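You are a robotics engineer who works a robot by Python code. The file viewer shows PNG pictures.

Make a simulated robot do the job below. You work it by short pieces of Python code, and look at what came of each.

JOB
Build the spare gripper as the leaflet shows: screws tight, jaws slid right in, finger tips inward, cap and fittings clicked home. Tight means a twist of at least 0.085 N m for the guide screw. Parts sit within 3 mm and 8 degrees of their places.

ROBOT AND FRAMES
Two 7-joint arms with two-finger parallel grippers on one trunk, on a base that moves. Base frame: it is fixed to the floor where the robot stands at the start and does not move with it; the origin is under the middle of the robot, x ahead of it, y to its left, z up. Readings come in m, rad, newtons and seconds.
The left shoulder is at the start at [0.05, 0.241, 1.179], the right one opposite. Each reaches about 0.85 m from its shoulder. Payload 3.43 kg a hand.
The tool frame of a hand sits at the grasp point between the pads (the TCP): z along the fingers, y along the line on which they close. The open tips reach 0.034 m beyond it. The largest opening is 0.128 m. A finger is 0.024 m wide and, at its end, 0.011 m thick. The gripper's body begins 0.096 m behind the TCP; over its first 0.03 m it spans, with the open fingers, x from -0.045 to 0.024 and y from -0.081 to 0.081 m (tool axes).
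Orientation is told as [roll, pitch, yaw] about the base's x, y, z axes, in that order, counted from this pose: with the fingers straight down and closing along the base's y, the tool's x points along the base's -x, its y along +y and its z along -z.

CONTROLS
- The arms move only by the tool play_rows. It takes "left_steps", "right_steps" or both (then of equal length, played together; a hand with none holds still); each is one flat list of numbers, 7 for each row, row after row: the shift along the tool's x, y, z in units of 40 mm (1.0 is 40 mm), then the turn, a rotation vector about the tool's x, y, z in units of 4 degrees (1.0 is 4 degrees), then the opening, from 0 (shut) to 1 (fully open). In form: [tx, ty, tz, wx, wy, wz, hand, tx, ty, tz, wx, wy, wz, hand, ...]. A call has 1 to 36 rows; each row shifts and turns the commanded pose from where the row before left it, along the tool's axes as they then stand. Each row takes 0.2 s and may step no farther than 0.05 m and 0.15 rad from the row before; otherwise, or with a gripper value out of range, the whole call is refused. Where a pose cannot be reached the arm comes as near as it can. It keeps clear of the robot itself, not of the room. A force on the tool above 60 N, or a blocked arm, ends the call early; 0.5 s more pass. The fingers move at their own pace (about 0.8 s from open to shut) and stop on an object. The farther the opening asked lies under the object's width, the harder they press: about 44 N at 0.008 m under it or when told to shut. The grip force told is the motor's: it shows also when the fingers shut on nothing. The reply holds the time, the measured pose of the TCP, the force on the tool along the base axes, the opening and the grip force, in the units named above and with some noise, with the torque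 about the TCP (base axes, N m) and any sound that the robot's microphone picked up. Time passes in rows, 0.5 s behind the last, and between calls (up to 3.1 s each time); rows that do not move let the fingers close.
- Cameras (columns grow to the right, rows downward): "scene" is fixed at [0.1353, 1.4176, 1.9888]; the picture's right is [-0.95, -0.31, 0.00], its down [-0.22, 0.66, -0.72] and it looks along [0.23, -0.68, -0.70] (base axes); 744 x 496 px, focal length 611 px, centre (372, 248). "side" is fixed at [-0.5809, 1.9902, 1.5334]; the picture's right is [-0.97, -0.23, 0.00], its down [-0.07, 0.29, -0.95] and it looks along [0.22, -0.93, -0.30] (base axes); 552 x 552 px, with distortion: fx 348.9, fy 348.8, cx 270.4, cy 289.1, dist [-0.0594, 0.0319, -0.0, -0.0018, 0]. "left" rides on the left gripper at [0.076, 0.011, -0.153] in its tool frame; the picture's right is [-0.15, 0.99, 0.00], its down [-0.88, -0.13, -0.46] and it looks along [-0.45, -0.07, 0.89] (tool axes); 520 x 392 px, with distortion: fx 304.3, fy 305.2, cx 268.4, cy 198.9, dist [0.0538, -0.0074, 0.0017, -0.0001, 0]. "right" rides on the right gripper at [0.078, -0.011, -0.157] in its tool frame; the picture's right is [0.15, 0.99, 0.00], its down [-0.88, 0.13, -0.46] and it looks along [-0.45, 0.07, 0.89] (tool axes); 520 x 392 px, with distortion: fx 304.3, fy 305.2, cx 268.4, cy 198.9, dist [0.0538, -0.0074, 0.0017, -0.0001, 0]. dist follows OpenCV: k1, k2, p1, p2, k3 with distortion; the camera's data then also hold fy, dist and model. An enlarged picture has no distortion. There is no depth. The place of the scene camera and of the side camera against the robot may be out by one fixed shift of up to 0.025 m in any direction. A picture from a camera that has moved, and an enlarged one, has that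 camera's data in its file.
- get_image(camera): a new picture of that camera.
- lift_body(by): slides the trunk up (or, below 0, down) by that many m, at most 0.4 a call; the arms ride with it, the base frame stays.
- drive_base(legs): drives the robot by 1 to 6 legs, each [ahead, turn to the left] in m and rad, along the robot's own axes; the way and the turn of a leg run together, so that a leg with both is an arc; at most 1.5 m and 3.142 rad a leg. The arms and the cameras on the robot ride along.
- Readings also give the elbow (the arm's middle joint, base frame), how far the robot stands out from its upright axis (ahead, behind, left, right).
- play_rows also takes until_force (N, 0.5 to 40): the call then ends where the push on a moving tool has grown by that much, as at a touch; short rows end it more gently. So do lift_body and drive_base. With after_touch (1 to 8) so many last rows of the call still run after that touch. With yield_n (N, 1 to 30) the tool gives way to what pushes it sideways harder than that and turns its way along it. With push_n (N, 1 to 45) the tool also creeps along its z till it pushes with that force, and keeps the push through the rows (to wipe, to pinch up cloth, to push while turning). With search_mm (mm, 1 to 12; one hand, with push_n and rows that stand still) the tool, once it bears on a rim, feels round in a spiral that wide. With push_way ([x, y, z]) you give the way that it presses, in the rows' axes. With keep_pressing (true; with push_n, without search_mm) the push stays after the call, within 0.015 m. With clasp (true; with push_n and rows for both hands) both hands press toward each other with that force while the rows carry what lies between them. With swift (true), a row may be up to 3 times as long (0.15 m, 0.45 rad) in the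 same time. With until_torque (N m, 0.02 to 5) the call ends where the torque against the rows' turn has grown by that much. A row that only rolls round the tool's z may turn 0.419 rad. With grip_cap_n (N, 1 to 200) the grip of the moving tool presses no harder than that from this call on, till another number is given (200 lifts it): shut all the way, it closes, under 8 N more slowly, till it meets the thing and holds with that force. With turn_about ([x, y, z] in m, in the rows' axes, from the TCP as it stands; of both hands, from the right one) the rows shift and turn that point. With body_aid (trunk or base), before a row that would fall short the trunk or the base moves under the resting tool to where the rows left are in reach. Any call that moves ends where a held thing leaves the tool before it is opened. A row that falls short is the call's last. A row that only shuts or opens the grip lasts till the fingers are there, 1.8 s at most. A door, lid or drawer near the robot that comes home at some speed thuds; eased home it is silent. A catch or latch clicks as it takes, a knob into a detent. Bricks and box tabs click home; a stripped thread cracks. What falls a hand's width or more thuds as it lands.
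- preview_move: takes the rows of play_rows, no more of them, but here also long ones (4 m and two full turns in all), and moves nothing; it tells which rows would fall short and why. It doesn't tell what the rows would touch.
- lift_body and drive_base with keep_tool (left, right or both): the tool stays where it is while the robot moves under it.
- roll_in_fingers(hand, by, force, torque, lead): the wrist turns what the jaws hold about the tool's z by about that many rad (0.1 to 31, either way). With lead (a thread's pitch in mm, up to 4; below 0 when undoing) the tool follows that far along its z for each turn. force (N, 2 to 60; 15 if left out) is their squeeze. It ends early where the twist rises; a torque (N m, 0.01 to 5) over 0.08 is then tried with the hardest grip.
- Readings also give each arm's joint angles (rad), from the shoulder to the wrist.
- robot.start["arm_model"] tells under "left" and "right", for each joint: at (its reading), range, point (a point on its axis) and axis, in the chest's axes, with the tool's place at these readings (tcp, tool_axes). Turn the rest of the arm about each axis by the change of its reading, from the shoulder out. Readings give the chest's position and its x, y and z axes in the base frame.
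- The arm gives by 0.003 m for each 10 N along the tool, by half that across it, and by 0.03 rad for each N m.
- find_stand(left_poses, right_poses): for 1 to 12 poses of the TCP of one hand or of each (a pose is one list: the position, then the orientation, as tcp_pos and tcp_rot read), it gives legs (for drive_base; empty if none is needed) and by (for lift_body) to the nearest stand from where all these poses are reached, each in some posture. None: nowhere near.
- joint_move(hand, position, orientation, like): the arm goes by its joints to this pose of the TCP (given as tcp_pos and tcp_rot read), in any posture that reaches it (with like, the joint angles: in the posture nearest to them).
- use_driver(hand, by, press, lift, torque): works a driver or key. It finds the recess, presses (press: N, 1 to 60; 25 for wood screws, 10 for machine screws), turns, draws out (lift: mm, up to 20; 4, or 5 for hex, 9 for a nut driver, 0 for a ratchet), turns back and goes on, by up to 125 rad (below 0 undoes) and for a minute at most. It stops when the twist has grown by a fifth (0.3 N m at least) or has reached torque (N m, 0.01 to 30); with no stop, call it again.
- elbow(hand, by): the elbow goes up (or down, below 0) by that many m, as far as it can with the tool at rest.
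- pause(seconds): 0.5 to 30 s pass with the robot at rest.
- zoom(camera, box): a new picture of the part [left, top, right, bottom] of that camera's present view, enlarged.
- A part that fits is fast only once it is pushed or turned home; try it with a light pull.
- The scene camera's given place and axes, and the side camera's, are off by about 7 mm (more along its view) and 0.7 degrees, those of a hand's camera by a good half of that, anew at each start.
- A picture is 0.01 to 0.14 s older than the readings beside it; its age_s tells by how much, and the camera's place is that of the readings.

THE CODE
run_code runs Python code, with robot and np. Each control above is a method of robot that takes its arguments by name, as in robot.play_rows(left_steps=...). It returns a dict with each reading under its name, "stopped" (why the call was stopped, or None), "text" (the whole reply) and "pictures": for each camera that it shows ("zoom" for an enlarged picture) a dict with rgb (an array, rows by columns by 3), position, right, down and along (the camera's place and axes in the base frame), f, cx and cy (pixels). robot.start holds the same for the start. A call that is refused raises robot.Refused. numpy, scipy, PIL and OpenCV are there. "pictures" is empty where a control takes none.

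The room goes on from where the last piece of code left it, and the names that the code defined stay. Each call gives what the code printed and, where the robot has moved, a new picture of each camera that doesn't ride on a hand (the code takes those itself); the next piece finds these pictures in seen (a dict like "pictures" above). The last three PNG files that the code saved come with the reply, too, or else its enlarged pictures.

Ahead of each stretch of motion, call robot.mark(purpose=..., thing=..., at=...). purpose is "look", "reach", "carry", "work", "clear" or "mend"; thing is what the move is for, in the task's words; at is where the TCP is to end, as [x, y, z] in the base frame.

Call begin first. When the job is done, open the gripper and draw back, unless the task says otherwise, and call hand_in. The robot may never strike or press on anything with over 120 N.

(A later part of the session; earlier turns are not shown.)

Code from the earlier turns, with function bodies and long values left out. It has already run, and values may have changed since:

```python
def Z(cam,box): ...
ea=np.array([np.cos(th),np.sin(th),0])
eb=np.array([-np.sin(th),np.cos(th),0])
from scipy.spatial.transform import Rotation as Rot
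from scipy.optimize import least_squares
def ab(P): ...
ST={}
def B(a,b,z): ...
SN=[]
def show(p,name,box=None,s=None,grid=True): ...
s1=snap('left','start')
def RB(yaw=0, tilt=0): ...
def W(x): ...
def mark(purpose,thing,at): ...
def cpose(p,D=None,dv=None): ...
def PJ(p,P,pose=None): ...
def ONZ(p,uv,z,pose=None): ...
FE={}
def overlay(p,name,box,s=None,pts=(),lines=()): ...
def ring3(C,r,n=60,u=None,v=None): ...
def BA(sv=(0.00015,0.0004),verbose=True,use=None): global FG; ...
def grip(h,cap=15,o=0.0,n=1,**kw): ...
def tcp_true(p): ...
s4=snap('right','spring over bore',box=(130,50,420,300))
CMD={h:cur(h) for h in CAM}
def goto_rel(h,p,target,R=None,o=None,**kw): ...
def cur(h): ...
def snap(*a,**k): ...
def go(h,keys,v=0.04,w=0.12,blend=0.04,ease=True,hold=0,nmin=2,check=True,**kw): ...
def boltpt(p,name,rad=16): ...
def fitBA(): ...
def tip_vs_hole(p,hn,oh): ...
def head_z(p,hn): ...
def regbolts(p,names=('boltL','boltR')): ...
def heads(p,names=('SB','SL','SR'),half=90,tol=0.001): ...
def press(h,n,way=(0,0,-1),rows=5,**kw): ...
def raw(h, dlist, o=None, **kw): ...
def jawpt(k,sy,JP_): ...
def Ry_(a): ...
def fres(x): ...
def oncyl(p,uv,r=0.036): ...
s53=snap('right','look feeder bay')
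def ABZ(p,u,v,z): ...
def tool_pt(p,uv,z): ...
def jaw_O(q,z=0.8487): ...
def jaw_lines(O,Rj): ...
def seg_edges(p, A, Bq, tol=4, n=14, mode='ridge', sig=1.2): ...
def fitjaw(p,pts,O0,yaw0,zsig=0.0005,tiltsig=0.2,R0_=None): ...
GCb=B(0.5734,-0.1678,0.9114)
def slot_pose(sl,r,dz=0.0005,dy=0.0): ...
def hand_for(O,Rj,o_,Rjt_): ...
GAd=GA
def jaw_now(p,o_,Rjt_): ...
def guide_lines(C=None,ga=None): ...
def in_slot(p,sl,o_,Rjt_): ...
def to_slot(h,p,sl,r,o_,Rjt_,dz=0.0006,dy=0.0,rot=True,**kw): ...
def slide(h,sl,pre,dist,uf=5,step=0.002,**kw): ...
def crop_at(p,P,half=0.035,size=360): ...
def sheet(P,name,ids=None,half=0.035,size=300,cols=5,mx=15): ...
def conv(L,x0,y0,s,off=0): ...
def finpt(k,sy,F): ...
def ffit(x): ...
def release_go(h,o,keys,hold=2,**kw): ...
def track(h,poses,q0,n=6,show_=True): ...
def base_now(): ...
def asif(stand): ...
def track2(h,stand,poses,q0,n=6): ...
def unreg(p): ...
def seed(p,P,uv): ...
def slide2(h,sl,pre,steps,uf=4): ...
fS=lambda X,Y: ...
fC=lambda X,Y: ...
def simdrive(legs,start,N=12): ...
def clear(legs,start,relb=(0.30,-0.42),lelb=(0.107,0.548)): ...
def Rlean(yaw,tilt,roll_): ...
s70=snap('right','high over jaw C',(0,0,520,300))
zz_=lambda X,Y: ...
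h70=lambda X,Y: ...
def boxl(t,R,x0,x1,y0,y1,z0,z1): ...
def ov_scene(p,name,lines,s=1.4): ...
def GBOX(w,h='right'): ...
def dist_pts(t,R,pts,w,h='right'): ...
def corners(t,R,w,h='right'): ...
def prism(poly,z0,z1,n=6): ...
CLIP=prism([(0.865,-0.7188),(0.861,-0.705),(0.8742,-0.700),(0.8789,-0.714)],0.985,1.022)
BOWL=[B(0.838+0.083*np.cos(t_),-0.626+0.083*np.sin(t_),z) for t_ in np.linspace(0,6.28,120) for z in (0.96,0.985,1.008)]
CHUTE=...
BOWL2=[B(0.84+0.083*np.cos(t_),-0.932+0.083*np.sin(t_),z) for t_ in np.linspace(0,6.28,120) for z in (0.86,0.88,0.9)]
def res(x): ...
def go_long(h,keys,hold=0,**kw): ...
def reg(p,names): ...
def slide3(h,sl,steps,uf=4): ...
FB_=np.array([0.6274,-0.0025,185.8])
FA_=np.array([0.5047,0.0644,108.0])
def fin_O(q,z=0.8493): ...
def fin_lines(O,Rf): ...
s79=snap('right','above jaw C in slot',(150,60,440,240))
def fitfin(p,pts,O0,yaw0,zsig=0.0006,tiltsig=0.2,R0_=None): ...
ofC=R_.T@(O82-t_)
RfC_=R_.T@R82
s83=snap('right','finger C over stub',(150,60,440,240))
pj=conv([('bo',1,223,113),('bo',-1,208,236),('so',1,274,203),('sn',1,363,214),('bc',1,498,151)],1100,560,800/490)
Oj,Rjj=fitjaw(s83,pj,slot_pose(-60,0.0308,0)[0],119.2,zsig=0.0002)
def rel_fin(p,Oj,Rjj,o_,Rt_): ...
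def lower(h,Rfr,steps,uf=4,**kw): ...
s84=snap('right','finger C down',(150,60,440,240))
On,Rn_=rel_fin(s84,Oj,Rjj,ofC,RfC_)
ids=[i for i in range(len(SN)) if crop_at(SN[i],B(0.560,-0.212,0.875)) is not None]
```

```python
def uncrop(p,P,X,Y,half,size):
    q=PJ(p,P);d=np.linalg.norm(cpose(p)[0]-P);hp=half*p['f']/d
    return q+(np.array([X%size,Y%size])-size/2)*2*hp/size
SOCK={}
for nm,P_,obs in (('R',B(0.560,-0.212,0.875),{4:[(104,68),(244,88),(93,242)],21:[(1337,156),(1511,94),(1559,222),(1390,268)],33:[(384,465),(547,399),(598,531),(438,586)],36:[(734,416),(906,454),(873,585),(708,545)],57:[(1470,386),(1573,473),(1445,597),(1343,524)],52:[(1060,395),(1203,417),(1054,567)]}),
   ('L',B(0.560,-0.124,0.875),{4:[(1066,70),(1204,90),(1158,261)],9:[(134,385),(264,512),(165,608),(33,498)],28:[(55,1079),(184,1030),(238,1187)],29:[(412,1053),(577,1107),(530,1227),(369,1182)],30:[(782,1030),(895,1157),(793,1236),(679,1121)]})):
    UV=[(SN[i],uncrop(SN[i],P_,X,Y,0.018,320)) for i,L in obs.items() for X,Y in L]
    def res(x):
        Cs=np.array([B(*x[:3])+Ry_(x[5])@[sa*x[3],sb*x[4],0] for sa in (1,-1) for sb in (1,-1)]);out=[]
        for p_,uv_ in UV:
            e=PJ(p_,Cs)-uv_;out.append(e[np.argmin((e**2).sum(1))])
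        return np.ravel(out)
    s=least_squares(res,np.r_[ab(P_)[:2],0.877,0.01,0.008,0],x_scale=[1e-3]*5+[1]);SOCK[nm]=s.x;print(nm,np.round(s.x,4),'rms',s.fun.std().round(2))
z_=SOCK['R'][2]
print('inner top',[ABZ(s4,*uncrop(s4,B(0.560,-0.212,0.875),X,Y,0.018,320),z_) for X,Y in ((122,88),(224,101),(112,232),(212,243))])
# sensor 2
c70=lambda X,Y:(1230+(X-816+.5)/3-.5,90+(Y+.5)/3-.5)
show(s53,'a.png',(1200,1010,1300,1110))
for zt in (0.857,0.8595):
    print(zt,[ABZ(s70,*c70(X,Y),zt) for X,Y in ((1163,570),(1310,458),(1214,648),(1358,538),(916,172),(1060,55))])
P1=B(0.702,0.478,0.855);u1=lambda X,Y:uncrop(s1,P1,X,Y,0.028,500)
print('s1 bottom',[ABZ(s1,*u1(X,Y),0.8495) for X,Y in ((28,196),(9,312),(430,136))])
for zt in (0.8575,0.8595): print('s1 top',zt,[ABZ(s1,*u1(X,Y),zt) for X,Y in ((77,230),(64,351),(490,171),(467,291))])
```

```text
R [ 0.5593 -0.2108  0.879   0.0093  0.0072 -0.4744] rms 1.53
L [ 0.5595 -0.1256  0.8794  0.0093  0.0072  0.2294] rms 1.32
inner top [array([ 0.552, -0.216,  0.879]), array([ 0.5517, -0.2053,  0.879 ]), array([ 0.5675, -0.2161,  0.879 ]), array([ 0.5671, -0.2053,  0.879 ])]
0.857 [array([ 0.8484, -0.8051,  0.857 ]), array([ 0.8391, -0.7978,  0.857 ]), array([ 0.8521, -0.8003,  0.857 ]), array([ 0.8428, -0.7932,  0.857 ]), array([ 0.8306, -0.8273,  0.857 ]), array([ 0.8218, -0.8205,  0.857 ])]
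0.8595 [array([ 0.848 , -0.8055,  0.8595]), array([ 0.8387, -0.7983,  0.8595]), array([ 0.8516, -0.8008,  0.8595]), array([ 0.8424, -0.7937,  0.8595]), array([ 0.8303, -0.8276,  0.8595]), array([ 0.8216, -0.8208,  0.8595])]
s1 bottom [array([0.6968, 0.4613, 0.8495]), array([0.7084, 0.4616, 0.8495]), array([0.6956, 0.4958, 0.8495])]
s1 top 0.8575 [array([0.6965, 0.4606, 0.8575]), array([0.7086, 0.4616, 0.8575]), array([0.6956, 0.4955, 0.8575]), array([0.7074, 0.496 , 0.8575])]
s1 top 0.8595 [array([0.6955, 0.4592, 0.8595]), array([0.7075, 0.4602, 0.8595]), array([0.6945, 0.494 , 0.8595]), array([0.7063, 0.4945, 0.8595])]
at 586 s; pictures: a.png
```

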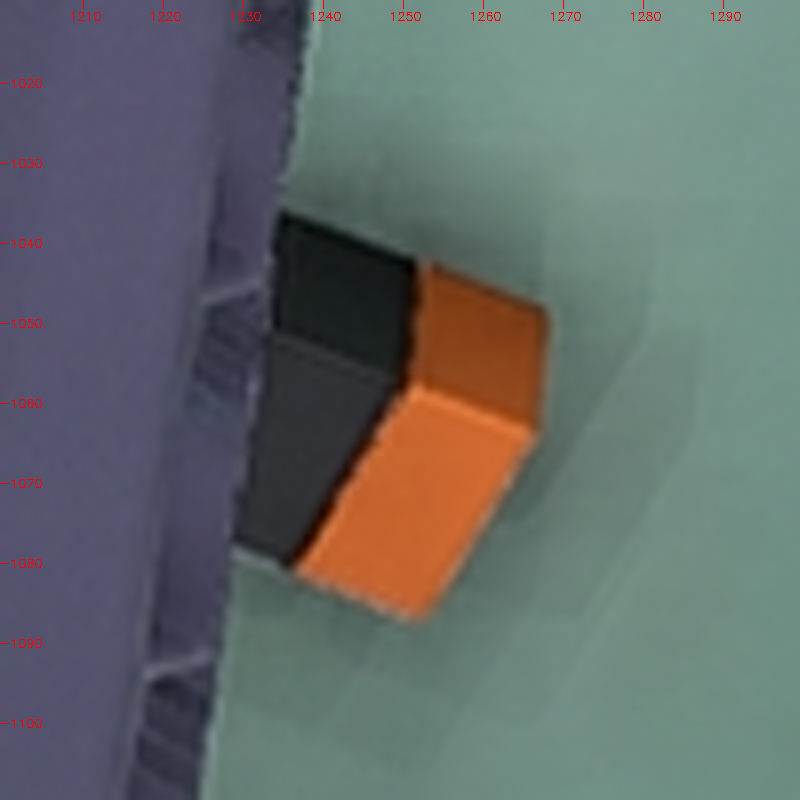

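```python
# sensor frame: origin at the centre of the orange end face, x toward orange (outward), y width, z thickness (up when lying)
SLEN,SW,STH=0.036,0.0118,0.0077
e2=np.array([0.8474,-0.7968]);PH2=np.degrees(np.arctan2(-0.7968+0.8240,0.8474-0.8262));print(PH2)
S2=B(e2[0],e2[1],0.8495+STH/2);RS2=Ry_(PH2)
for be in (10,14,18):
    R_=RB(PH2,be);t_=S2+RS2@[-0.017,0,0];t_[2]=0.8495+0.001+0.012*np.sin(np.radians(be));t_=t_-R_[:,2]*0.034
    print(be,'clip',dist_pts(t_,R_,CLIP,0.022),'bowl',dist_pts(t_,R_,BOWL,0.022),'chute',dist_pts(t_,R_,CHUTE,0.022),'bowl2',dist_pts(t_,R_,BOWL2,0.022))
RP2=RB(PH2,14);tgP2=S2+RS2@[-0.017,0,0];tgP2[2]=0.8535;tgP2=tgP2-RP2[:,2]*0.034
q1_=track('right',[(B(0.6,-0.25,1.1),RB(35,12)),(B(0.76,-0.5,1.11),RB(42,12)),(B(0.8,-0.83,1.1),RP2),(tgP2,RP2)],ST['right_joint angles'])
def ins_pose(side,dz=0.0,lean=45):
    sg=-1 if side=='R' else 1;R_=RB(-90*sg,lean);S_=SOCK[side]
    tip=B(S_[0],S_[1]+sg*0.0035,0.885+dz);return tip-R_[:,2]*0.034,R_
for hd_ in (21.1,3):
  for (a_,b_,ph) in ((0.725,-0.45,90),(0.725,-0.45,120),(0.73,-0.44,52),(0.74,-0.30,135),(0.72,-0.28,160)):
    print('heading',hd_,a_,b_,ph)
    Ra_,Rb_=RB(ph,14),RB(ph,-45);tip=B(a_,b_,0.856)
    track2('right',(0.2236,-0.3098,hd_),[('mid',B(0.76,-0.5,1.11),RB(ph,14)),('put',tip-Ra_[:,2]*0.034,Ra_),('regrip',tip-Rb_[:,2]*0.034,Rb_),('up',B(0.63,-0.3,1.0),RB(90,0)),('hover',*ins_pose('R',0.03)),('ins',*ins_pose('R'))],ST['right_joint angles'],n=4)
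```

```text
15.6), 'rail') bowl2 (np.float64(3.1), 'f2u')
14 clip (np.float64(77.5), 'conn') bowl (np.float64(78.0), 'rail') chute (np.float64(24.9), 'rail') bowl2 (np.float64(0.6), 'f2u')
18 clip (np.float64(87.3), 'conn') bowl (np.float64(86.8), 'rail') chute (np.float64(33.8), 'rail') bowl2 (np.float64(-1.1), 'f2u')
[ 2.29  0.54 -1.79  2.06  1.99 -1.37  1.2 ] e 0.0000 elbow [ 0.6054 -0.5744  1.3553] wrist [ 0.5597 -0.2781  1.3308]
[ 2.3   1.26 -1.9   1.84  1.83 -1.66  0.22] e 0.0000 elbow [ 0.5438 -0.7549  1.247 ] wrist [ 0.7235 -0.5328  1.3408]
[ 2.37  1.48 -1.87  0.93  1.55 -1.9  -1.07] e 0.0001 elbow [ 0.5037 -0.7887  1.2076] wrist [ 0.7649 -0.875   1.329 ]
[ 1.9   1.47 -2.21  0.94  2.02 -1.23 -1.17] e 0.0000 elbow [ 0.5135 -0.7849  1.1808] wrist [ 0.7968 -0.8617  1.1155]
heading 21.1 0.725 -0.45 90
mid        [ 2.26  1.24 -1.91  1.68  1.99 -1.69 -0.73] e 0.0001 elbow [ 0.55 -0.75  1.25] wrist [ 0.76 -0.56  1.34]
put        [ 1.89  1.28 -2.14  1.96  1.7  -1.09 -0.6 ] e 0.0000 elbow [ 0.56 -0.75  1.2 ] wrist [ 0.72 -0.52  1.12]
regrip     [ 1.75  0.36 -2.27  1.53  1.69 -1.73 -0.14] e 0.0000 elbow [ 0.66 -0.5   1.22] wrist [ 0.72 -0.26  1.05]
up         [ 2.01  0.67 -1.87  2.04  1.87 -1.4   0.09] e 0.0000 elbow [ 0.64 -0.6   1.28] wrist [ 0.63 -0.3   1.24]
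hover      [ 1.56  1.04 -1.88  2.46  1.02 -0.63  0.42] e 0.0001 elbow [ 0.61 -0.69  1.17] wrist [ 0.56 -0.41  1.11]
ins        [ 1.46  1.02 -1.9   2.42  0.89 -0.59  0.44] e 0.0000 elbow [ 0.61 -0.69  1.15] wrist [ 0.56 -0.41  1.08]
heading 21.1 0.725 -0.45 120
mid        [ 2.17  1.17 -1.85  1.56  2.04 -1.79 -1.27] e 0.0001 elbow [ 0.57 -0.73  1.25] wrist [ 0.79 -0.55  1.34]
put        [ 1.8   1.2  -2.04  1.82  1.82 -1.2  -1.2 ] e 0.0000 elbow [ 0.58 -0.73  1.2 ] wrist [ 0.76 -0.51  1.12]
regrip     [ 1.75  0.46 -2.23  1.93  1.31 -1.73 -0.25] e 0.0000 elbow [ 0.66 -0.53  1.22] wrist [ 0.63 -0.28  1.05]
up         [ 1.91  0.69 -1.76  2.04  1.82 -1.48  0.12] e 0.0000 elbow [ 0.65 -0.6   1.26] wrist [ 0.63 -0.3   1.24]
hover      [ 1.46  1.05 -1.77  2.46  1.04 -0.67  0.37] e 0.0001 elbow [ 0.61 -0.7   1.15] wrist [ 0.56 -0.41  1.11]
ins        [ 1.37  1.04 -1.8   2.42  0.92 -0.63  0.39] e 0.0000 elbow [ 0.61 -0.7   1.14] wrist [ 0.56 -0.41  1.08]
heading 21.1 0.73 -0.44 52
mid        [ 2.37  1.28 -1.99  1.83  1.87 -1.62  0.01] e 0.0000 elbow [ 0.54 -0.76  1.25] wrist [ 0.72 -0.54  1.34]
put        [ 1.97  1.25 -2.23  2.1   1.46 -1.03  0.3 ] e 0.0000 elbow [ 0.56 -0.75  1.21] wrist [ 0.69 -0.49  1.12]
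regrip     [ 1.62  0.33 -2.22  0.99  1.99 -1.87 -0.  ] e 0.0001 elbow [ 0.67 -0.49  1.18] wrist [ 0.85 -0.29  1.05]
up         [ 2.    0.67 -1.86  2.04  1.86 -1.41  0.1 ] e 0.0000 elbow [ 0.64 -0.6   1.28] wrist [ 0.63 -0.3   1.24]
hover      [ 1.55  1.04 -1.87  2.46  1.02 -0.63  0.41] e 0.0001 elbow [ 0.61 -0.7   1.17] wrist [ 0.56 -0.41  1.11]
ins        [ 1.45  1.03 -1.89  2.42  0.89 -0.6   0.44] e 0.0000 elbow [ 0.61 -0.69  1.15] wrist [ 0.56 -0.41  1.08]
heading 21.1 0.74 -0.3 135
mid        [ 2.13  1.12 -1.82  1.51  2.05 -1.84 -1.53] e 0.0001 elbow [ 0.58 -0.72  1.25] wrist [ 0.8  -0.54  1.34]
put        [ 1.68  0.71 -1.92  1.54  1.91 -1.21 -1.26] e 0.0000 elbow [ 0.65 -0.6   1.2 ] wrist [ 0.79 -0.35  1.12]
regrip     [ 1.77  0.04 -2.24  1.62  1.4  -1.62 -0.43] e 0.0000 elbow [ 0.64 -0.4   1.23] wrist [ 0.6  -0.16  1.05]
up         [ 1.99  0.67 -1.85  2.04  1.86 -1.42  0.1 ] e 0.0000 elbow [ 0.64 -0.6   1.28] wrist [ 0.63 -0.3   1.24]
hover      [ 1.54  1.04 -1.86  2.46  1.02 -0.63  0.41] e 0.0001 elbow [ 0.61 -0.7   1.17] wrist [ 0.56 -0.41  1.11]
ins        [ 1.45  1.03 -1.89  2.42  0.9  -0.6   0.43] e 0.0000 elbow [ 0.61 -0.69  1.15] wrist [ 0.56 -0.41  1.08]
heading 21.1 0.72 -0.28 160
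mid        [ 2.08  1.05 -1.78  1.44  2.02 -1.94 -1.96] e 0.0001 elbow [ 0.59 -0.7   1.26] wrist [ 0.81 -0.52  1.34]
put        [ 1.64  0.6  -1.87  1.47  1.91 -1.33 -1.63] e 0.0000 elbow [ 0.66 -0.57  1.19] wrist [ 0.78 -0.3   1.12]
regrip     [ 1.73  0.16 -2.17  1.95  1.06 -1.64 -0.54] e 0.0000 elbow [ 0.65 -0.44  1.22] wrist [ 0.54 -0.21  1.05]
up         [ 1.84  0.69 -1.68  2.04  1.78 -1.54  0.13] e 0.0000 elbow [ 0.65 -0.6   1.24] wrist [ 0.63 -0.3   1.24]
hover      [ 1.38  1.06 -1.69  2.46  1.05 -0.71  0.34] e 0.0001 elbow [ 0.61 -0.7   1.14] wrist [ 0.56 -0.41  1.11]
ins        [ 1.3   1.04 -1.72  2.42  0.94 -0.66  0.35] e 0.0000 elbow [ 0.6  -0.7   1.13] wrist [ 0.56 -0.41  1.08]
heading 3 0.725 -0.45 90
mid        [ 2.    0.72 -1.74  1.35  2.05 -1.6  -0.87] e 0.0001 elbow [ 0.52 -0.73  1.28] wrist [ 0.76 -0.56  1.34]
put        [ 1.67  0.76 -1.9   1.65  1.79 -1.12 -0.71] e 0.0000 elbow [ 0.53 -0.73  1.19] wrist [ 0.72 -0.52  1.12]
regrip     [ 1.65 -0.09 -2.2   1.1   1.64 -1.77 -0.41] e 0.0000 elbow [ 0.59 -0.49  1.19] wrist [ 0.72 -0.26  1.05]
up         [ 1.88  0.27 -1.73  1.72  1.85 -1.45 -0.1 ] e 0.0000 elbow [ 0.58 -0.6   1.27] wrist [ 0.63 -0.3   1.24]
hover      [ 1.46  0.64 -1.71  2.19  1.32 -0.67  0.07] e 0.0000 elbow [ 0.55 -0.7   1.15] wrist [ 0.56 -0.41  1.11]
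ins        [ 1.4   0.63 -1.75  2.15  1.25 -0.63  0.07] e 0.0000 elbow [ 0.55 -0.7   1.13] wrist [ 0.56 -0.41  1.08]
heading 3 0.725 -0.45 120
mid        [ 1.95  0.63 -1.68  1.19  2.06 -1.76 -1.43] e 0.0001 elbow [ 0.54 -0.7   1.27] wrist [ 0.79 -0.55  1.34]
put        [ 1.61  0.68 -1.82  1.48  1.86 -1.28 -1.31] e 0.0000 elbow [ 0.55 -0.71  1.18] wrist [ 0.76 -0.51  1.12]
regrip     [ 1.71  0.07 -2.16  1.61  1.31 -1.68 -0.48] e 0.0000 elbow [ 0.59 -0.54  1.21] wrist [ 0.63 -0.28  1.05]
up         [ 1.8   0.27 -1.64  1.72  1.79 -1.53 -0.08] e 0.0000 elbow [ 0.59 -0.6   1.24] wrist [ 0.63 -0.3   1.24]
hover      [ 1.36  0.65 -1.61  2.19  1.31 -0.75  0.04] e 0.0000 elbow [ 0.55 -0.71  1.12] wrist [ 0.56 -0.41  1.11]
ins        [ 1.3   0.64 -1.65  2.15  1.24 -0.71  0.02] e 0.0000 elbow [ 0.54 -0.7   1.11] wrist [ 0.56 -0.41  1.08]
heading 3 0.73 -0.44 52
mid        [ 2.11  0.78 -1.84  1.53  1.97 -1.46 -0.13] e 0.0000 elbow [ 0.5  -0.74  1.29] wrist [ 0.72 -0.54  1.34]
put        [ 1.77  0.73 -2.03  1.79  1.61 -0.99  0.18] e 0.0000 elbow [ 0.54 -0.73  1.22] wrist [ 0.69 -0.49  1.12]
regrip     [ 1.45 -0.31 -2.52  0.21  2.13 -1.96 -0.43] e 0.0144 elbow [ 0.57 -0.43  1.12] wrist [ 0.83 -0.3   1.06]
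up         [ 2.13  0.19 -2.02  1.72  2.1  -1.21 -0.21] e 0.0000 elbow [ 0.55 -0.57  1.33] wrist [ 0.63 -0.3   1.24]
hover      [ 1.77  0.56 -2.04  2.18  1.35 -0.4   0.2 ] e 0.0001 elbow [ 0.56 -0.68  1.22] wrist [ 0.56 -0.41  1.11]
ins        [ 1.68  0.55 -2.06  2.15  1.22 -0.39  0.24] e 0.0000 elbow [ 0.57 -0.68  1.2 ] wrist [ 0.56 -0.41  1.08]
heading 3 0.74 -0.3 135
mid        [ 1.93  0.58 -1.67  1.11  2.04 -1.83 -1.7 ] e 0.0001 elbow [ 0.55 -0.69  1.27] wrist [ 0.8  -0.54  1.34]
put        [ 1.56  0.2  -1.77  1.09  1.9  -1.36 -1.47] e 0.0000 elbow [ 0.6  -0.57  1.17] wrist [ 0.79 -0.35  1.12]
regrip     [ 1.71 -0.33 -2.19  1.27  1.38 -1.57 -0.69] e 0.0000 elbow [ 0.57 -0.42  1.2 ] wrist [ 0.6  -0.16  1.05]
up         [ 1.87  0.27 -1.72  1.72  1.85 -1.46 -0.1 ] e 0.0000 elbow [ 0.58 -0.6   1.26] wrist [ 0.63 -0.3   1.24]
hover      [ 1.45  0.64 -1.7   2.19  1.32 -0.68  0.07] e 0.0000 elbow [ 0.55 -0.7   1.14] wrist [ 0.56 -0.41  1.11]
ins        [ 1.39  0.63 -1.74  2.15  1.25 -0.64  0.06] e 0.0000 elbow [ 0.55 -0.7   1.13] wrist [ 0.56 -0.41  1.08]
heading 3 0.72 -0.28 160
mid        [ 1.91  0.5  -1.66  1.02  2.   -1.93 -2.15] e 0.0001 elbow [ 0.56 -0.66  1.27] wrist [ 0.81 -0.52  1.34]
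put        [ 1.55  0.07 -1.75  0.99  1.89 -1.47 -1.86] e 0.0000 elbow [ 0.6  -0.53  1.17] wrist [ 0.78 -0.3   1.12]
regrip     [ 1.71 -0.17 -2.12  1.67  1.05 -1.52 -0.77] e 0.0000 elbow [ 0.58 -0.46  1.21] wrist [ 0.54 -0.21  1.05]
up         [ 1.74  0.28 -1.58  1.72  1.74 -1.58 -0.07] e 0.0000 elbow [ 0.59 -0.6   1.23] wrist [ 0.63 -0.3   1.24]
hover      [ 1.28  0.65 -1.53  2.19  1.3  -0.81  0.02] e 0.0000 elbow [ 0.54 -0.71  1.1 ] wrist [ 0.56 -0.41  1.11]
ins        [ 1.23  0.64 -1.57  2.15  1.23 -0.76 -0.01] e 0.0000 elbow [ 0.54 -0.7   1.09] wrist [ 0.56 -0.41  1.08]
at 586 s; pictures: none, as the robot has not moved
```

```python
# rim of the loose bowl: outer top edge points in s70 and s53, fit centre, radius and height
show(s70,'a.png',(150,0,1450,650),s=1.0);show(s53,'b.png',(520,850,1150,1400),s=1.5)
```

```text
at 586 s; pictures: a.png, b.png
```

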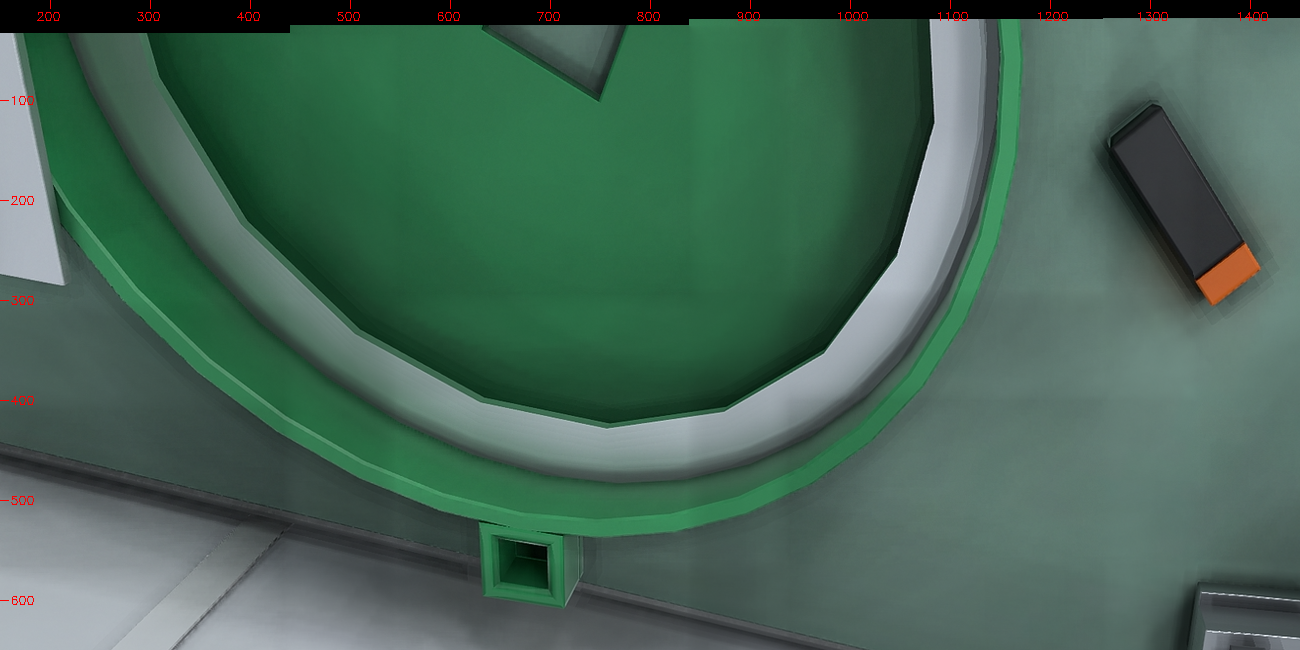

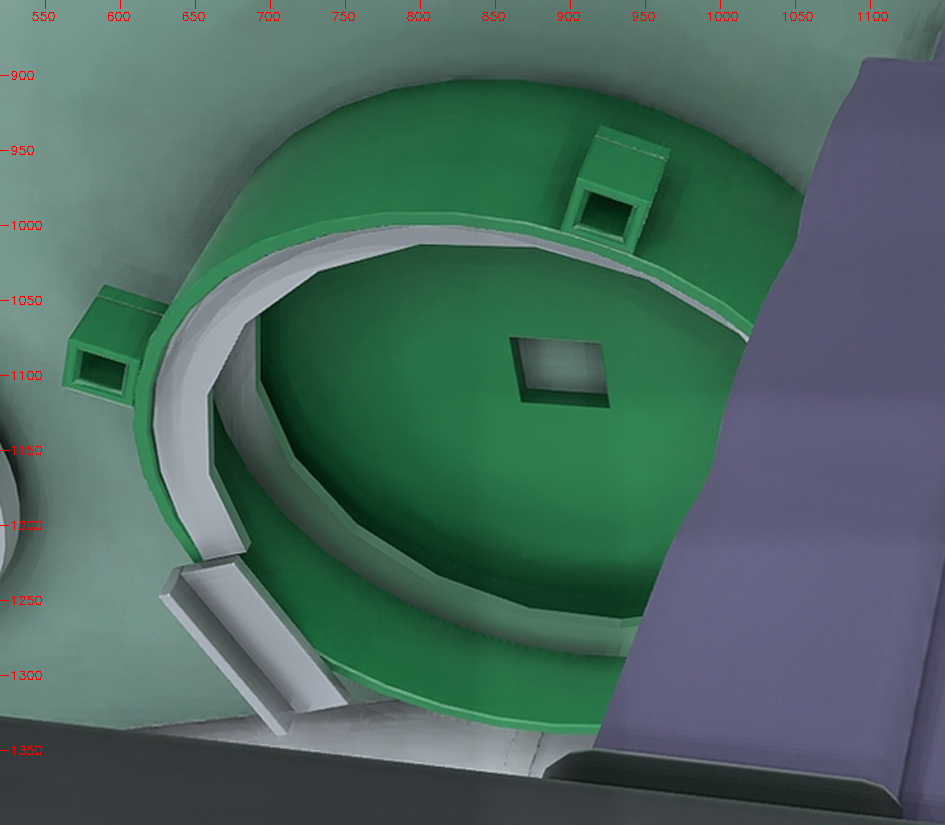

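```python
a70=[(X+150,Y) for X,Y in ((1021,50),(1018,160),(997,245),(962,323),(921,388),(868,443),(812,483),(748,513),(680,530),(440,511),(360,478),(280,432),(198,373),(122,301))]
a53=[(520+X/1.5,850+Y/1.5) for X,Y in ((430,212),(360,216),(280,237),(215,277),(160,335),(135,410),(145,480),(660,265),(720,300),(560,733),(460,722),(380,697))]
def res(x): return np.r_[[np.linalg.norm(ABZ(p_,u,v,x[2])[:2]-x[:2])-x[3] for p_,L in ((s70,a70),(s53,a53)) for u,v in L]]*1000
_ab=lambda P_:np.array([P_@ea,P_@eb,P_[2]])
def res(x): return np.r_[[np.linalg.norm(_ab(ONZ(p_,(u,v),x[2]))[:2]-x[:2])-x[3] for p_,L in ((s70,a70),(s53,a53)) for u,v in L]]*1000
s=least_squares(res,[0.84,-0.93,0.9,0.083],x_scale=1e-3);bw=s.x;print(np.round(bw,4),s.fun.std())
BOWL2=[B(bw[0]+bw[3]*np.cos(t_),bw[1]+bw[3]*np.sin(t_),z) for t_ in np.linspace(0,6.28,200) for z in np.linspace(0.85,bw[2],6)]
for xg in (-0.006,-0.012):
 for be in (6,10,14):
  for rl in (-5,0,5):
    R_=Rlean(PH2,be,rl);t_=S2+RS2@[xg,0,0];t_[2]=0.8495+0.001+0.012*np.sin(np.radians(be));t_=t_-R_[:,2]*0.034
    print(xg,be,rl,'chute',dist_pts(t_,R_,CHUTE,0.02),'bowl2',dist_pts(t_,R_,BOWL2,0.02))
```

```text
[ 0.8395 -0.9261  0.8932  0.0799] 0.5742699023547094
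-0.006 6 -5 chute (np.float64(1.5), 'rail') bowl2 (np.float64(11.8), 'f2u')
-0.006 6 0 chute (np.float64(-5.0), 'rail') bowl2 (np.float64(13.6), 'f2u')
-0.006 6 5 chute (np.float64(-5.0), 'rail') bowl2 (np.float64(15.5), 'f2u')
-0.006 10 -5 chute (np.float64(6.9), 'rail') bowl2 (np.float64(9.1), 'f2u')
-0.006 10 0 chute (np.float64(4.7), 'rail') bowl2 (np.float64(10.9), 'f2u')
-0.006 10 5 chute (np.float64(4.7), 'rail') bowl2 (np.float64(12.8), 'f2u')
-0.006 14 -5 chute (np.float64(15.0), 'rail') bowl2 (np.float64(6.3), 'f2u')
-0.006 14 0 chute (np.float64(14.2), 'rail') bowl2 (np.float64(8.4), 'f2u')
-0.006 14 5 chute (np.float64(14.2), 'rail') bowl2 (np.float64(10.3), 'f2u')
-0.012 6 -5 chute (np.float64(4.9), 'rail') bowl2 (np.float64(6.5), 'f2u')
-0.012 6 0 chute (np.float64(1.0), 'rail') bowl2 (np.float64(8.4), 'f2u')
-0.012 6 5 chute (np.float64(1.0), 'rail') bowl2 (np.float64(10.3), 'f2u')
-0.012 10 -5 chute (np.float64(11.7), 'rail') bowl2 (np.float64(3.9), 'f2u')
-0.012 10 0 chute (np.float64(10.6), 'rail') bowl2 (np.float64(5.8), 'f2u')
-0.012 10 5 chute (np.float64(10.6), 'rail') bowl2 (np.float64(7.8), 'f2u')
-0.012 14 -5 chute (np.float64(20.6), 'rail') bowl2 (np.float64(1.4), 'f2u')
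-0.012 14 0 chute (np.float64(20.0), 'rail') bowl2 (np.float64(3.4), 'f2u')
-0.012 14 5 chute (np.float64(20.0), 'rail') bowl2 (np.float64(5.4), 'f2u')
at 586 s; pictures: none, as the robot has not moved
```

```python
RP2=RB(PH2,13);tipP2=S2+RS2@[-0.005,0,0];tipP2[2]=0.8495+0.0035;tgP2=tipP2-RP2[:,2]*0.034
p0,Rc=CMD['right'];pe=p0-Rc[:,2]*0.04
mark('clear','finger',pe)
r=release_go('right',W(0.014),[(pe,Rc,W(0.014))],hold=0,v=0.03)
s85=snap('right','above finger C',(150,60,440,240))
mark('reach','sensor',tgP2)
hov=tgP2-RP2[:,2]*0.15
keys=[(B(0.62,-0.27,1.09),RB(33,15),W(0.018)),(B(0.76,-0.52,1.11),RB(42,13)),(B(0.805,-0.83,1.11),RP2),(hov,RP2)]
r=go('right',keys,v=0.048,blend=0.05,hold=0)
s86=snap('right','high over sensor 2',(100,40,520,260))
show(s85,'a.png',(1100,450,1900,1000));show(s86,'b.png',(600,250,2500,1250))
```

```text
right t=587.1 at [ 0.5614 -0.1966  1.0268] err mm [-0.6 -0.   0. ] deg [ 0.1   0.11 -0.21] F [-0.6 -0.3 -0.3] T [0.   0.02 0.01] w 0.0141 g 0.1
   > right joints allow a turn about the tool's z of: [2.094, -4.538]
   > stops so far: 1
snap 85 right above finger C 10.1s
right t=591.5 at [ 0.8192 -0.8345  1.0329] err mm [ 0.3 -1.1  0.6] deg [0.23 0.09 0.01] F [0.3 0.4 0.1] T [-0.01  0.   -0.01] w 0.0174 g 0.0
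   > right joints allow a turn about the tool's z of: [4.014, -1.745]
   > stops so far: 1
snap 86 right high over sensor 2 22.4s
at 591 s; pictures: scene, side, a.png, b.png
```

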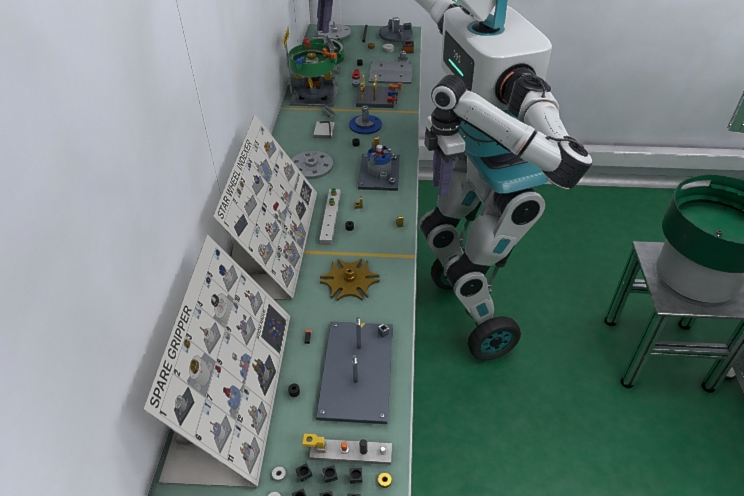

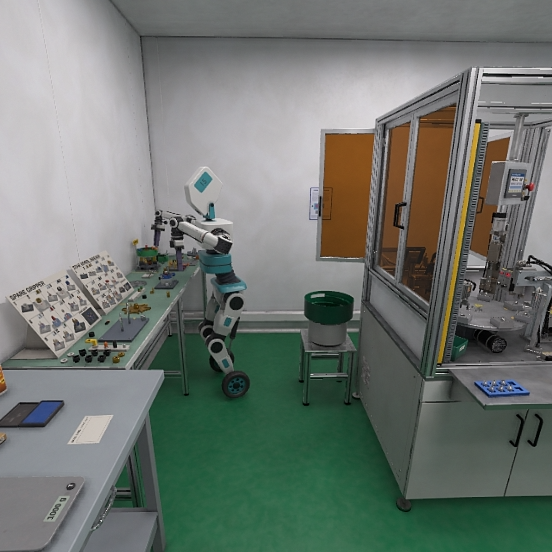

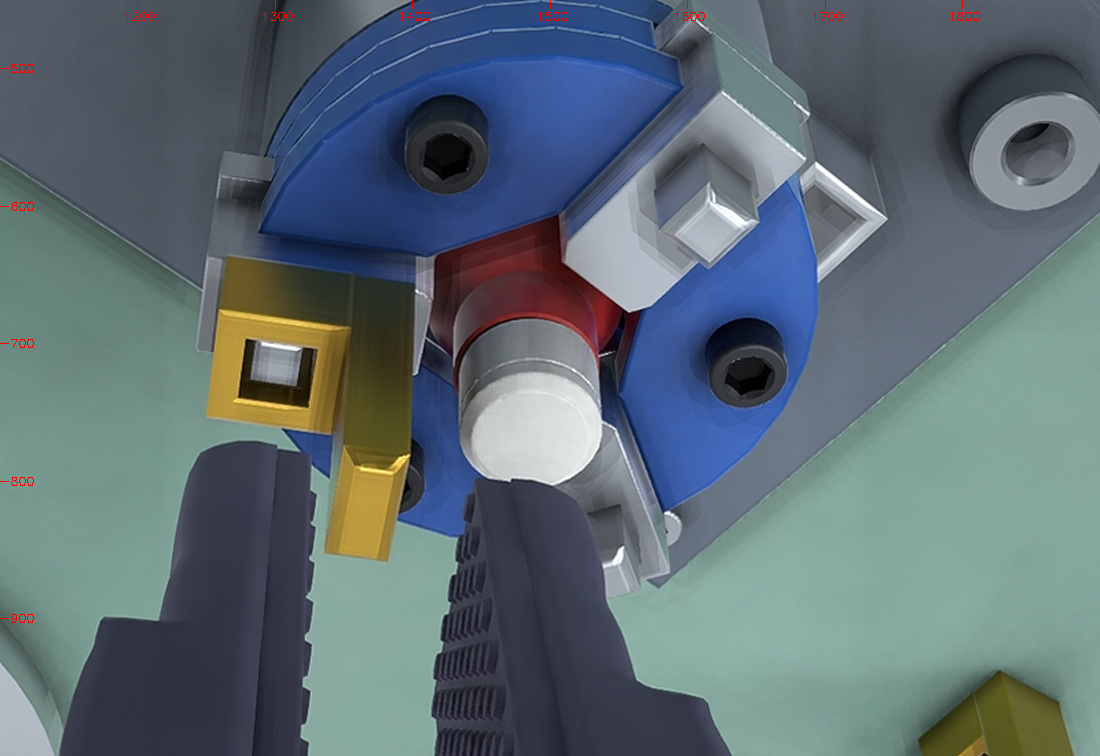

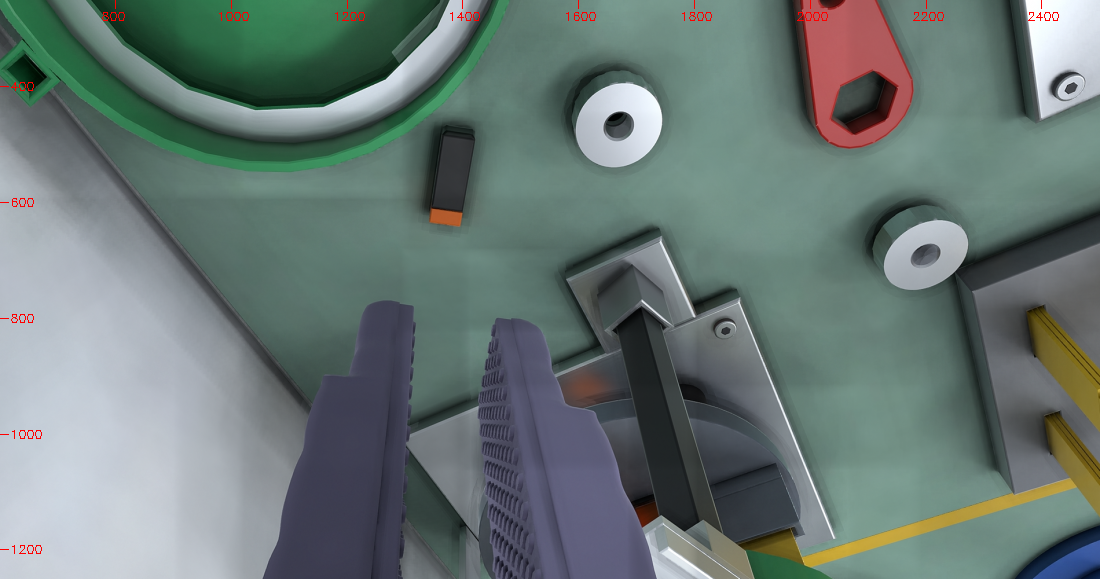

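```python
def fin_grasp(O,yaw,flip,tilt=0):
    R_=RB(yaw-180 if flip else yaw,tilt);return O+Ry_(yaw)@[0.0055,0,0.006]-R_[:,2]*0.034,R_
OBf=fin_O(FB_,0.8495);OAf=fin_O(FA_,0.8495)
gB=fin_grasp(OBf,FB_[2],True);gA=fin_grasp(OAf,FA_[2],False)
pB=fin_grasp(slot_pose(60,0.0305,0.02)[0],239.2,True);pA=fin_grasp(slot_pose(180,0.0298,0.02)[0],-0.8,False)
up=lambda g_,d_:(g_[0]+[0,0,d_],g_[1])
track('left',[gB,up(gB,0.13),up(pB,0.03),pB,up(pB,0.05),up(gA,0.1),gA,up(gA,0.13),up(pA,0.03),pA],ST['left_joint angles'])
mark('reach','finger',gB[0])
r=go('left',[(B(0.60,0.02,0.99),gB[1],W(0.028)),up(gB,0.045)],hold=3)
s87=snap('left','over finger B',(150,60,400,230))
overlay(s87,'a.png',(1050,500,1650,1000),lines=fin_lines(OBf,Ry_(FB_[2])))
```

```text
[ 1.4   0.58 -1.5   1.64 -1.72  1.55 -2.35] e 0.0000 elbow [0.3775 0.1718 1.134 ] wrist [ 0.6218 -0.0031  1.1255]
[ 1.61  0.56 -1.38  1.62 -1.53  1.78 -2.34] e 0.0000 elbow [0.3841 0.1702 1.1934] wrist [ 0.6219 -0.0031  1.2555]
[ 1.61  0.31 -1.42  1.79 -1.5   1.72 -0.99] e 0.0000 elbow [0.4381 0.1114 1.1924] wrist [ 0.5862 -0.1464  1.2374]
[ 1.56  0.31 -1.47  1.8  -1.56  1.67 -0.99] e 0.0000 elbow [0.4373 0.113  1.1769] wrist [ 0.5862 -0.1464  1.2074]
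[ 1.64  0.3  -1.4   1.77 -1.47  1.75 -0.99] e 0.0000 elbow [0.4385 0.1097 1.2028] wrist [ 0.5862 -0.1464  1.2574]
[ 1.56  1.03 -1.4   2.05 -1.5   1.72 -0.6 ] e 0.0000 elbow [0.2561 0.2351 1.1808] wrist [0.503  0.0696 1.2255]
[ 1.38  1.04 -1.52  2.05 -1.71  1.51 -0.61] e 0.0000 elbow [0.2523 0.2342 1.1461] wrist [0.503  0.0696 1.1255]
[ 1.62  1.02 -1.37  2.03 -1.44  1.78 -0.6 ] e 0.0000 elbow [0.2596 0.234  1.1916] wrist [0.503  0.0696 1.2555]
[ 1.59  0.3  -1.4   1.92 -1.5   1.73 -1.89] e 0.0000 elbow [0.4404 0.1083 1.1869] wrist [ 0.549  -0.1675  1.2374]
[ 1.54  0.3  -1.44  1.93 -1.56  1.69 -1.89] e 0.0000 elbow [0.4392 0.11   1.1709] wrist [ 0.549  -0.1675  1.2074]
left t=594.3 at [ 0.6219 -0.0042  0.9339] err mm [-0.1 -1.1 -0.6] deg [0.08 0.04 0.2 ] F [-0.7  0.3  0.3] T [ 0.03 -0.01  0.01] w 0.0284 g 0.1
   > left joints allow a turn about the tool's z of: [0.524, -5.411]
   > stops so far: 1
snap 87 left over finger B 8.0s
at 594 s; pictures: scene, side, a.png
```

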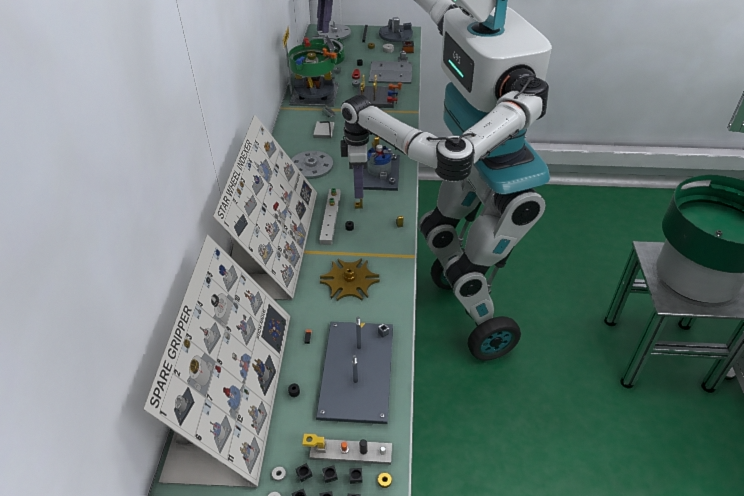

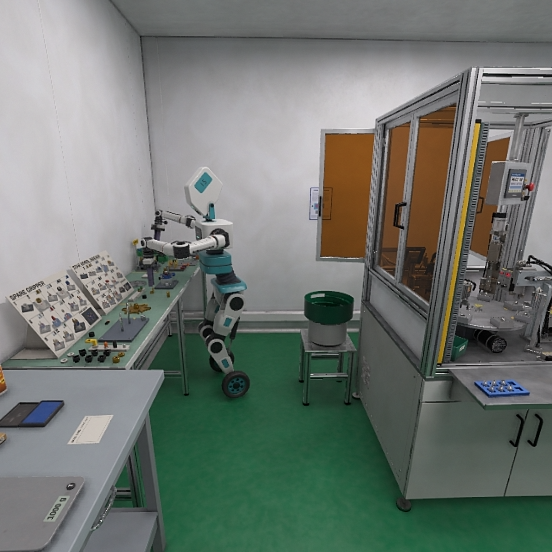

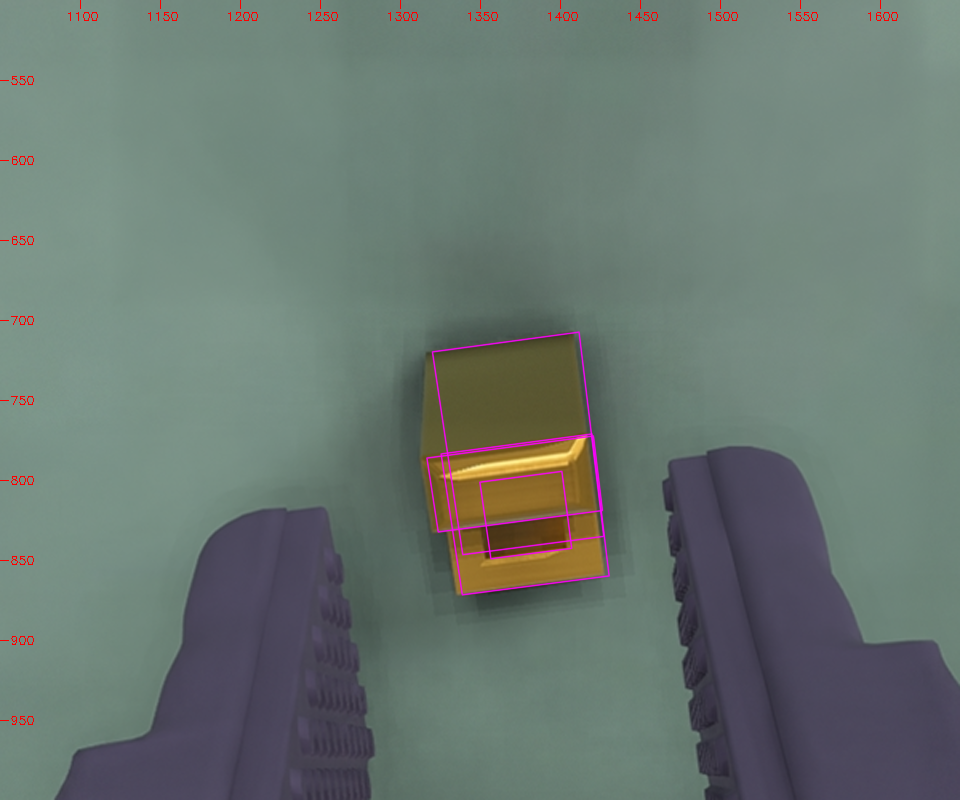

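```python
tg=gB[0]-gB[1][:,1]*0.0006
r=goto_rel('left',s87,tg,R=gB[1],v=0.015,until_force=3,hold=0)
print('err',ab(cur('left')[0]-tg))
r=grip('left',cap=25,o=0.0)
s88=snap('left','finger B gripped',(200,110,340,220))
show(s88,'a.png',(1270,770,1480,1050))
```

```text
left t=596.6 at [ 0.6224 -0.004   0.8893] err mm [ 0.4 -1.2 -0.7] deg [ 0.26  0.13 -0.18] F [ 0.4 -0.4 -0.1] T [ 0.02 -0.01 -0.01] w 0.0284 g 0.0
   > left joints allow a turn about the tool's z of: [0.524, -5.411]
   > stops so far: 1
err [ 0.0004 -0.0004 -0.0002]
left t=597.8 at [ 0.622  -0.0038  0.8895] F [ 0.5 -0.1 -0.3] T [-0.02  0.01  0.01] w 0.0151 g 22.0
   > left joints allow a turn about the tool's z of: [0.524, -5.411]
   > stops so far: 1
snap 88 left finger B gripped 4.3s
at 598 s; pictures: scene, side, a.png
```

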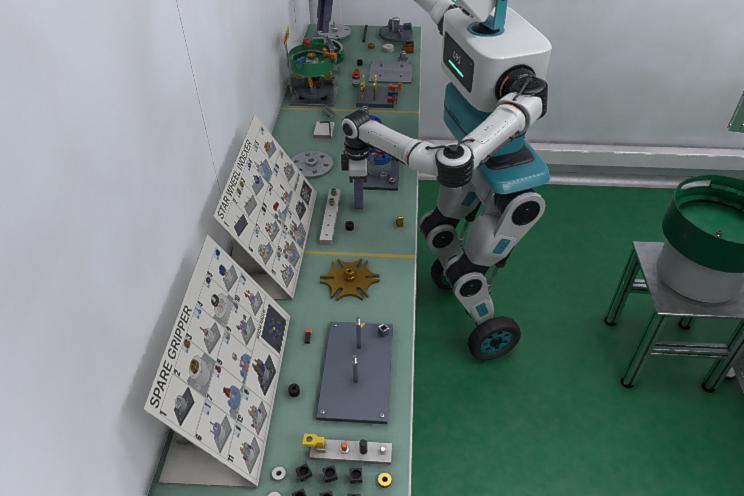

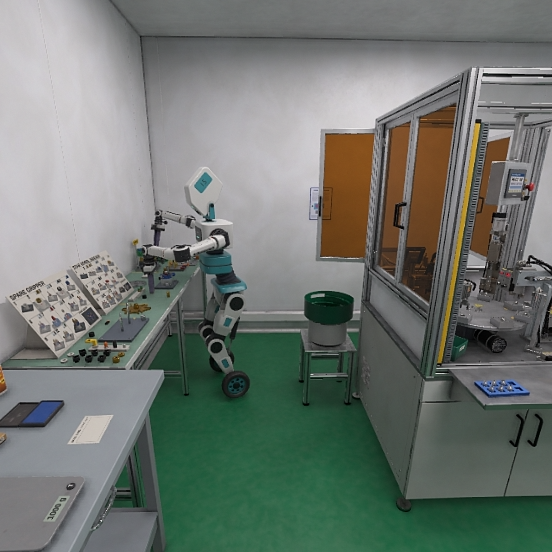

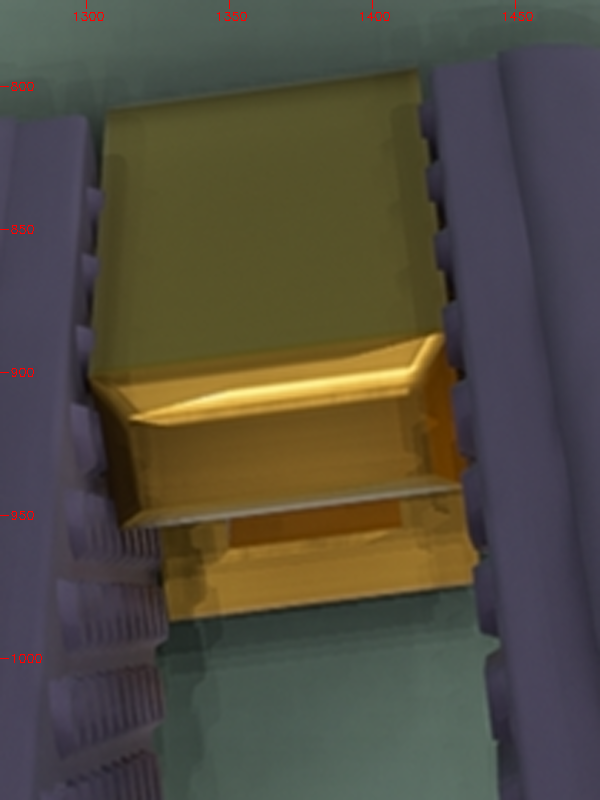

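```python
p88=conv([('ib',1,106,108),('ib',-1,419,70),('u1',1,90,377),('u1',-1,445,333),('u0',1,122,529),('ot',1,167,623)],1270,770,800/280)
O88,R88=fitfin(s88,p88,OBf,FB_[2],zsig=0.0005)
t_,R_=tcp_true(s88);ofB=R_.T@(O88-t_);RfB_=R_.T@R88;print(np.round(ofB*1000,2))
# jaw B's present place from s79 (registered)
pj=conv([('bo',1,731,58),('bo',-1,843,146),('so',1,722,184),('so',-1,787,228),('sn',-1,717,288)],1280,540,800/460)
for sgn in (1,-1):
    OjB,RjjB=fitjaw(s79,[(k,sy*sgn,u,v) for k,sy,u,v in pj],slot_pose(60,0.0305,0)[0],239.2,zsig=0.0002)
```

```text
O [ 0.6275 -0.0035  0.849 ] yaw -174.97 tilt [0.25 0.16] res [ 0.8  0.2 -0.5 -0.3 -0.   0.1  1.8 -0.1 -2.7  0.7  0.8 -0.6]
[-5.52 -0.09 40.48]
O [ 0.587  -0.1413  0.9087] yaw -137.94 tilt [-10.6   -1.53] res [ 55.9  65.4 -42.5 -43.4  37.5  36.  -20.5 -22.6 -27.7 -29. ]
O [ 0.5897 -0.1417  0.9114] yaw -120.05 tilt [-0.09  0.22] res [ 0.2  0.6 -1.3  0.4 -0.3 -3.5 -0.1  0.3  1.4  2.4]
at 598 s; pictures: none, as the robot has not moved
```

```python
O88,R88=fitfin(s88,[p_ for p_ in p88 if p_[0]!='u0'],OBf,FB_[2],zsig=0.0005)
ofB=R_.T@(O88-t_);RfB_=R_.T@R88
OjB,RjjB=slot_pose(60,0.0308,0)
tp,Rh=hand_for(OjB+[0,0,0.037],RjjB,ofB,RfB_)
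p0,Rc=CMD['left']
mark('carry','finger',tp-[0,0,0.017])
r=go('left',[(p0+[0,0,0.09],Rc),(tp+B(0.008,0.02,0.025),Rh),(tp,Rh)],blend=0.04,hold=4)
s89=snap('left','finger B over stub',(150,40,400,230))
On,Rn_=jaw_now(s89,ofB,RfB_)
overlay(s89,'a.png',(1050,350,1750,1050),lines=fin_lines(On,Rn_)[:1]+jaw_lines(OjB,RjjB)[2:]+[ring3(FE[n][:3],FE[n][3]) for n in ('SB','SL','SR')])
zk=Z('scene',[350,130,410,175]);ov_scene(zk,'b.png',fin_lines(On,Rn_)[:3]+jaw_lines(OjB,RjjB)[2:])
```

```text
O [ 0.6274 -0.0035  0.8493] yaw -175.07 tilt [0.08 0.16] res [ 0.6  0.1 -0.5 -0.2 -1.1  0.2  1.   0.3  0.1 -0.4]
left t=601.2 at [ 0.5841 -0.1455  0.9897] err mm [-2.3  0.3  1.1] deg [-0.1   0.01 -0.29] F [-0.   0.3 -0.6] T [-0.02  0.01 -0.01] w 0.0151 g 22.2
   > left joints allow a turn about the tool's z of: [1.92, -4.014]
   > stops so far: 1
snap 89 left finger B over stub 10.1s
at 601 s; pictures: scene, side, a.png, b.png
```

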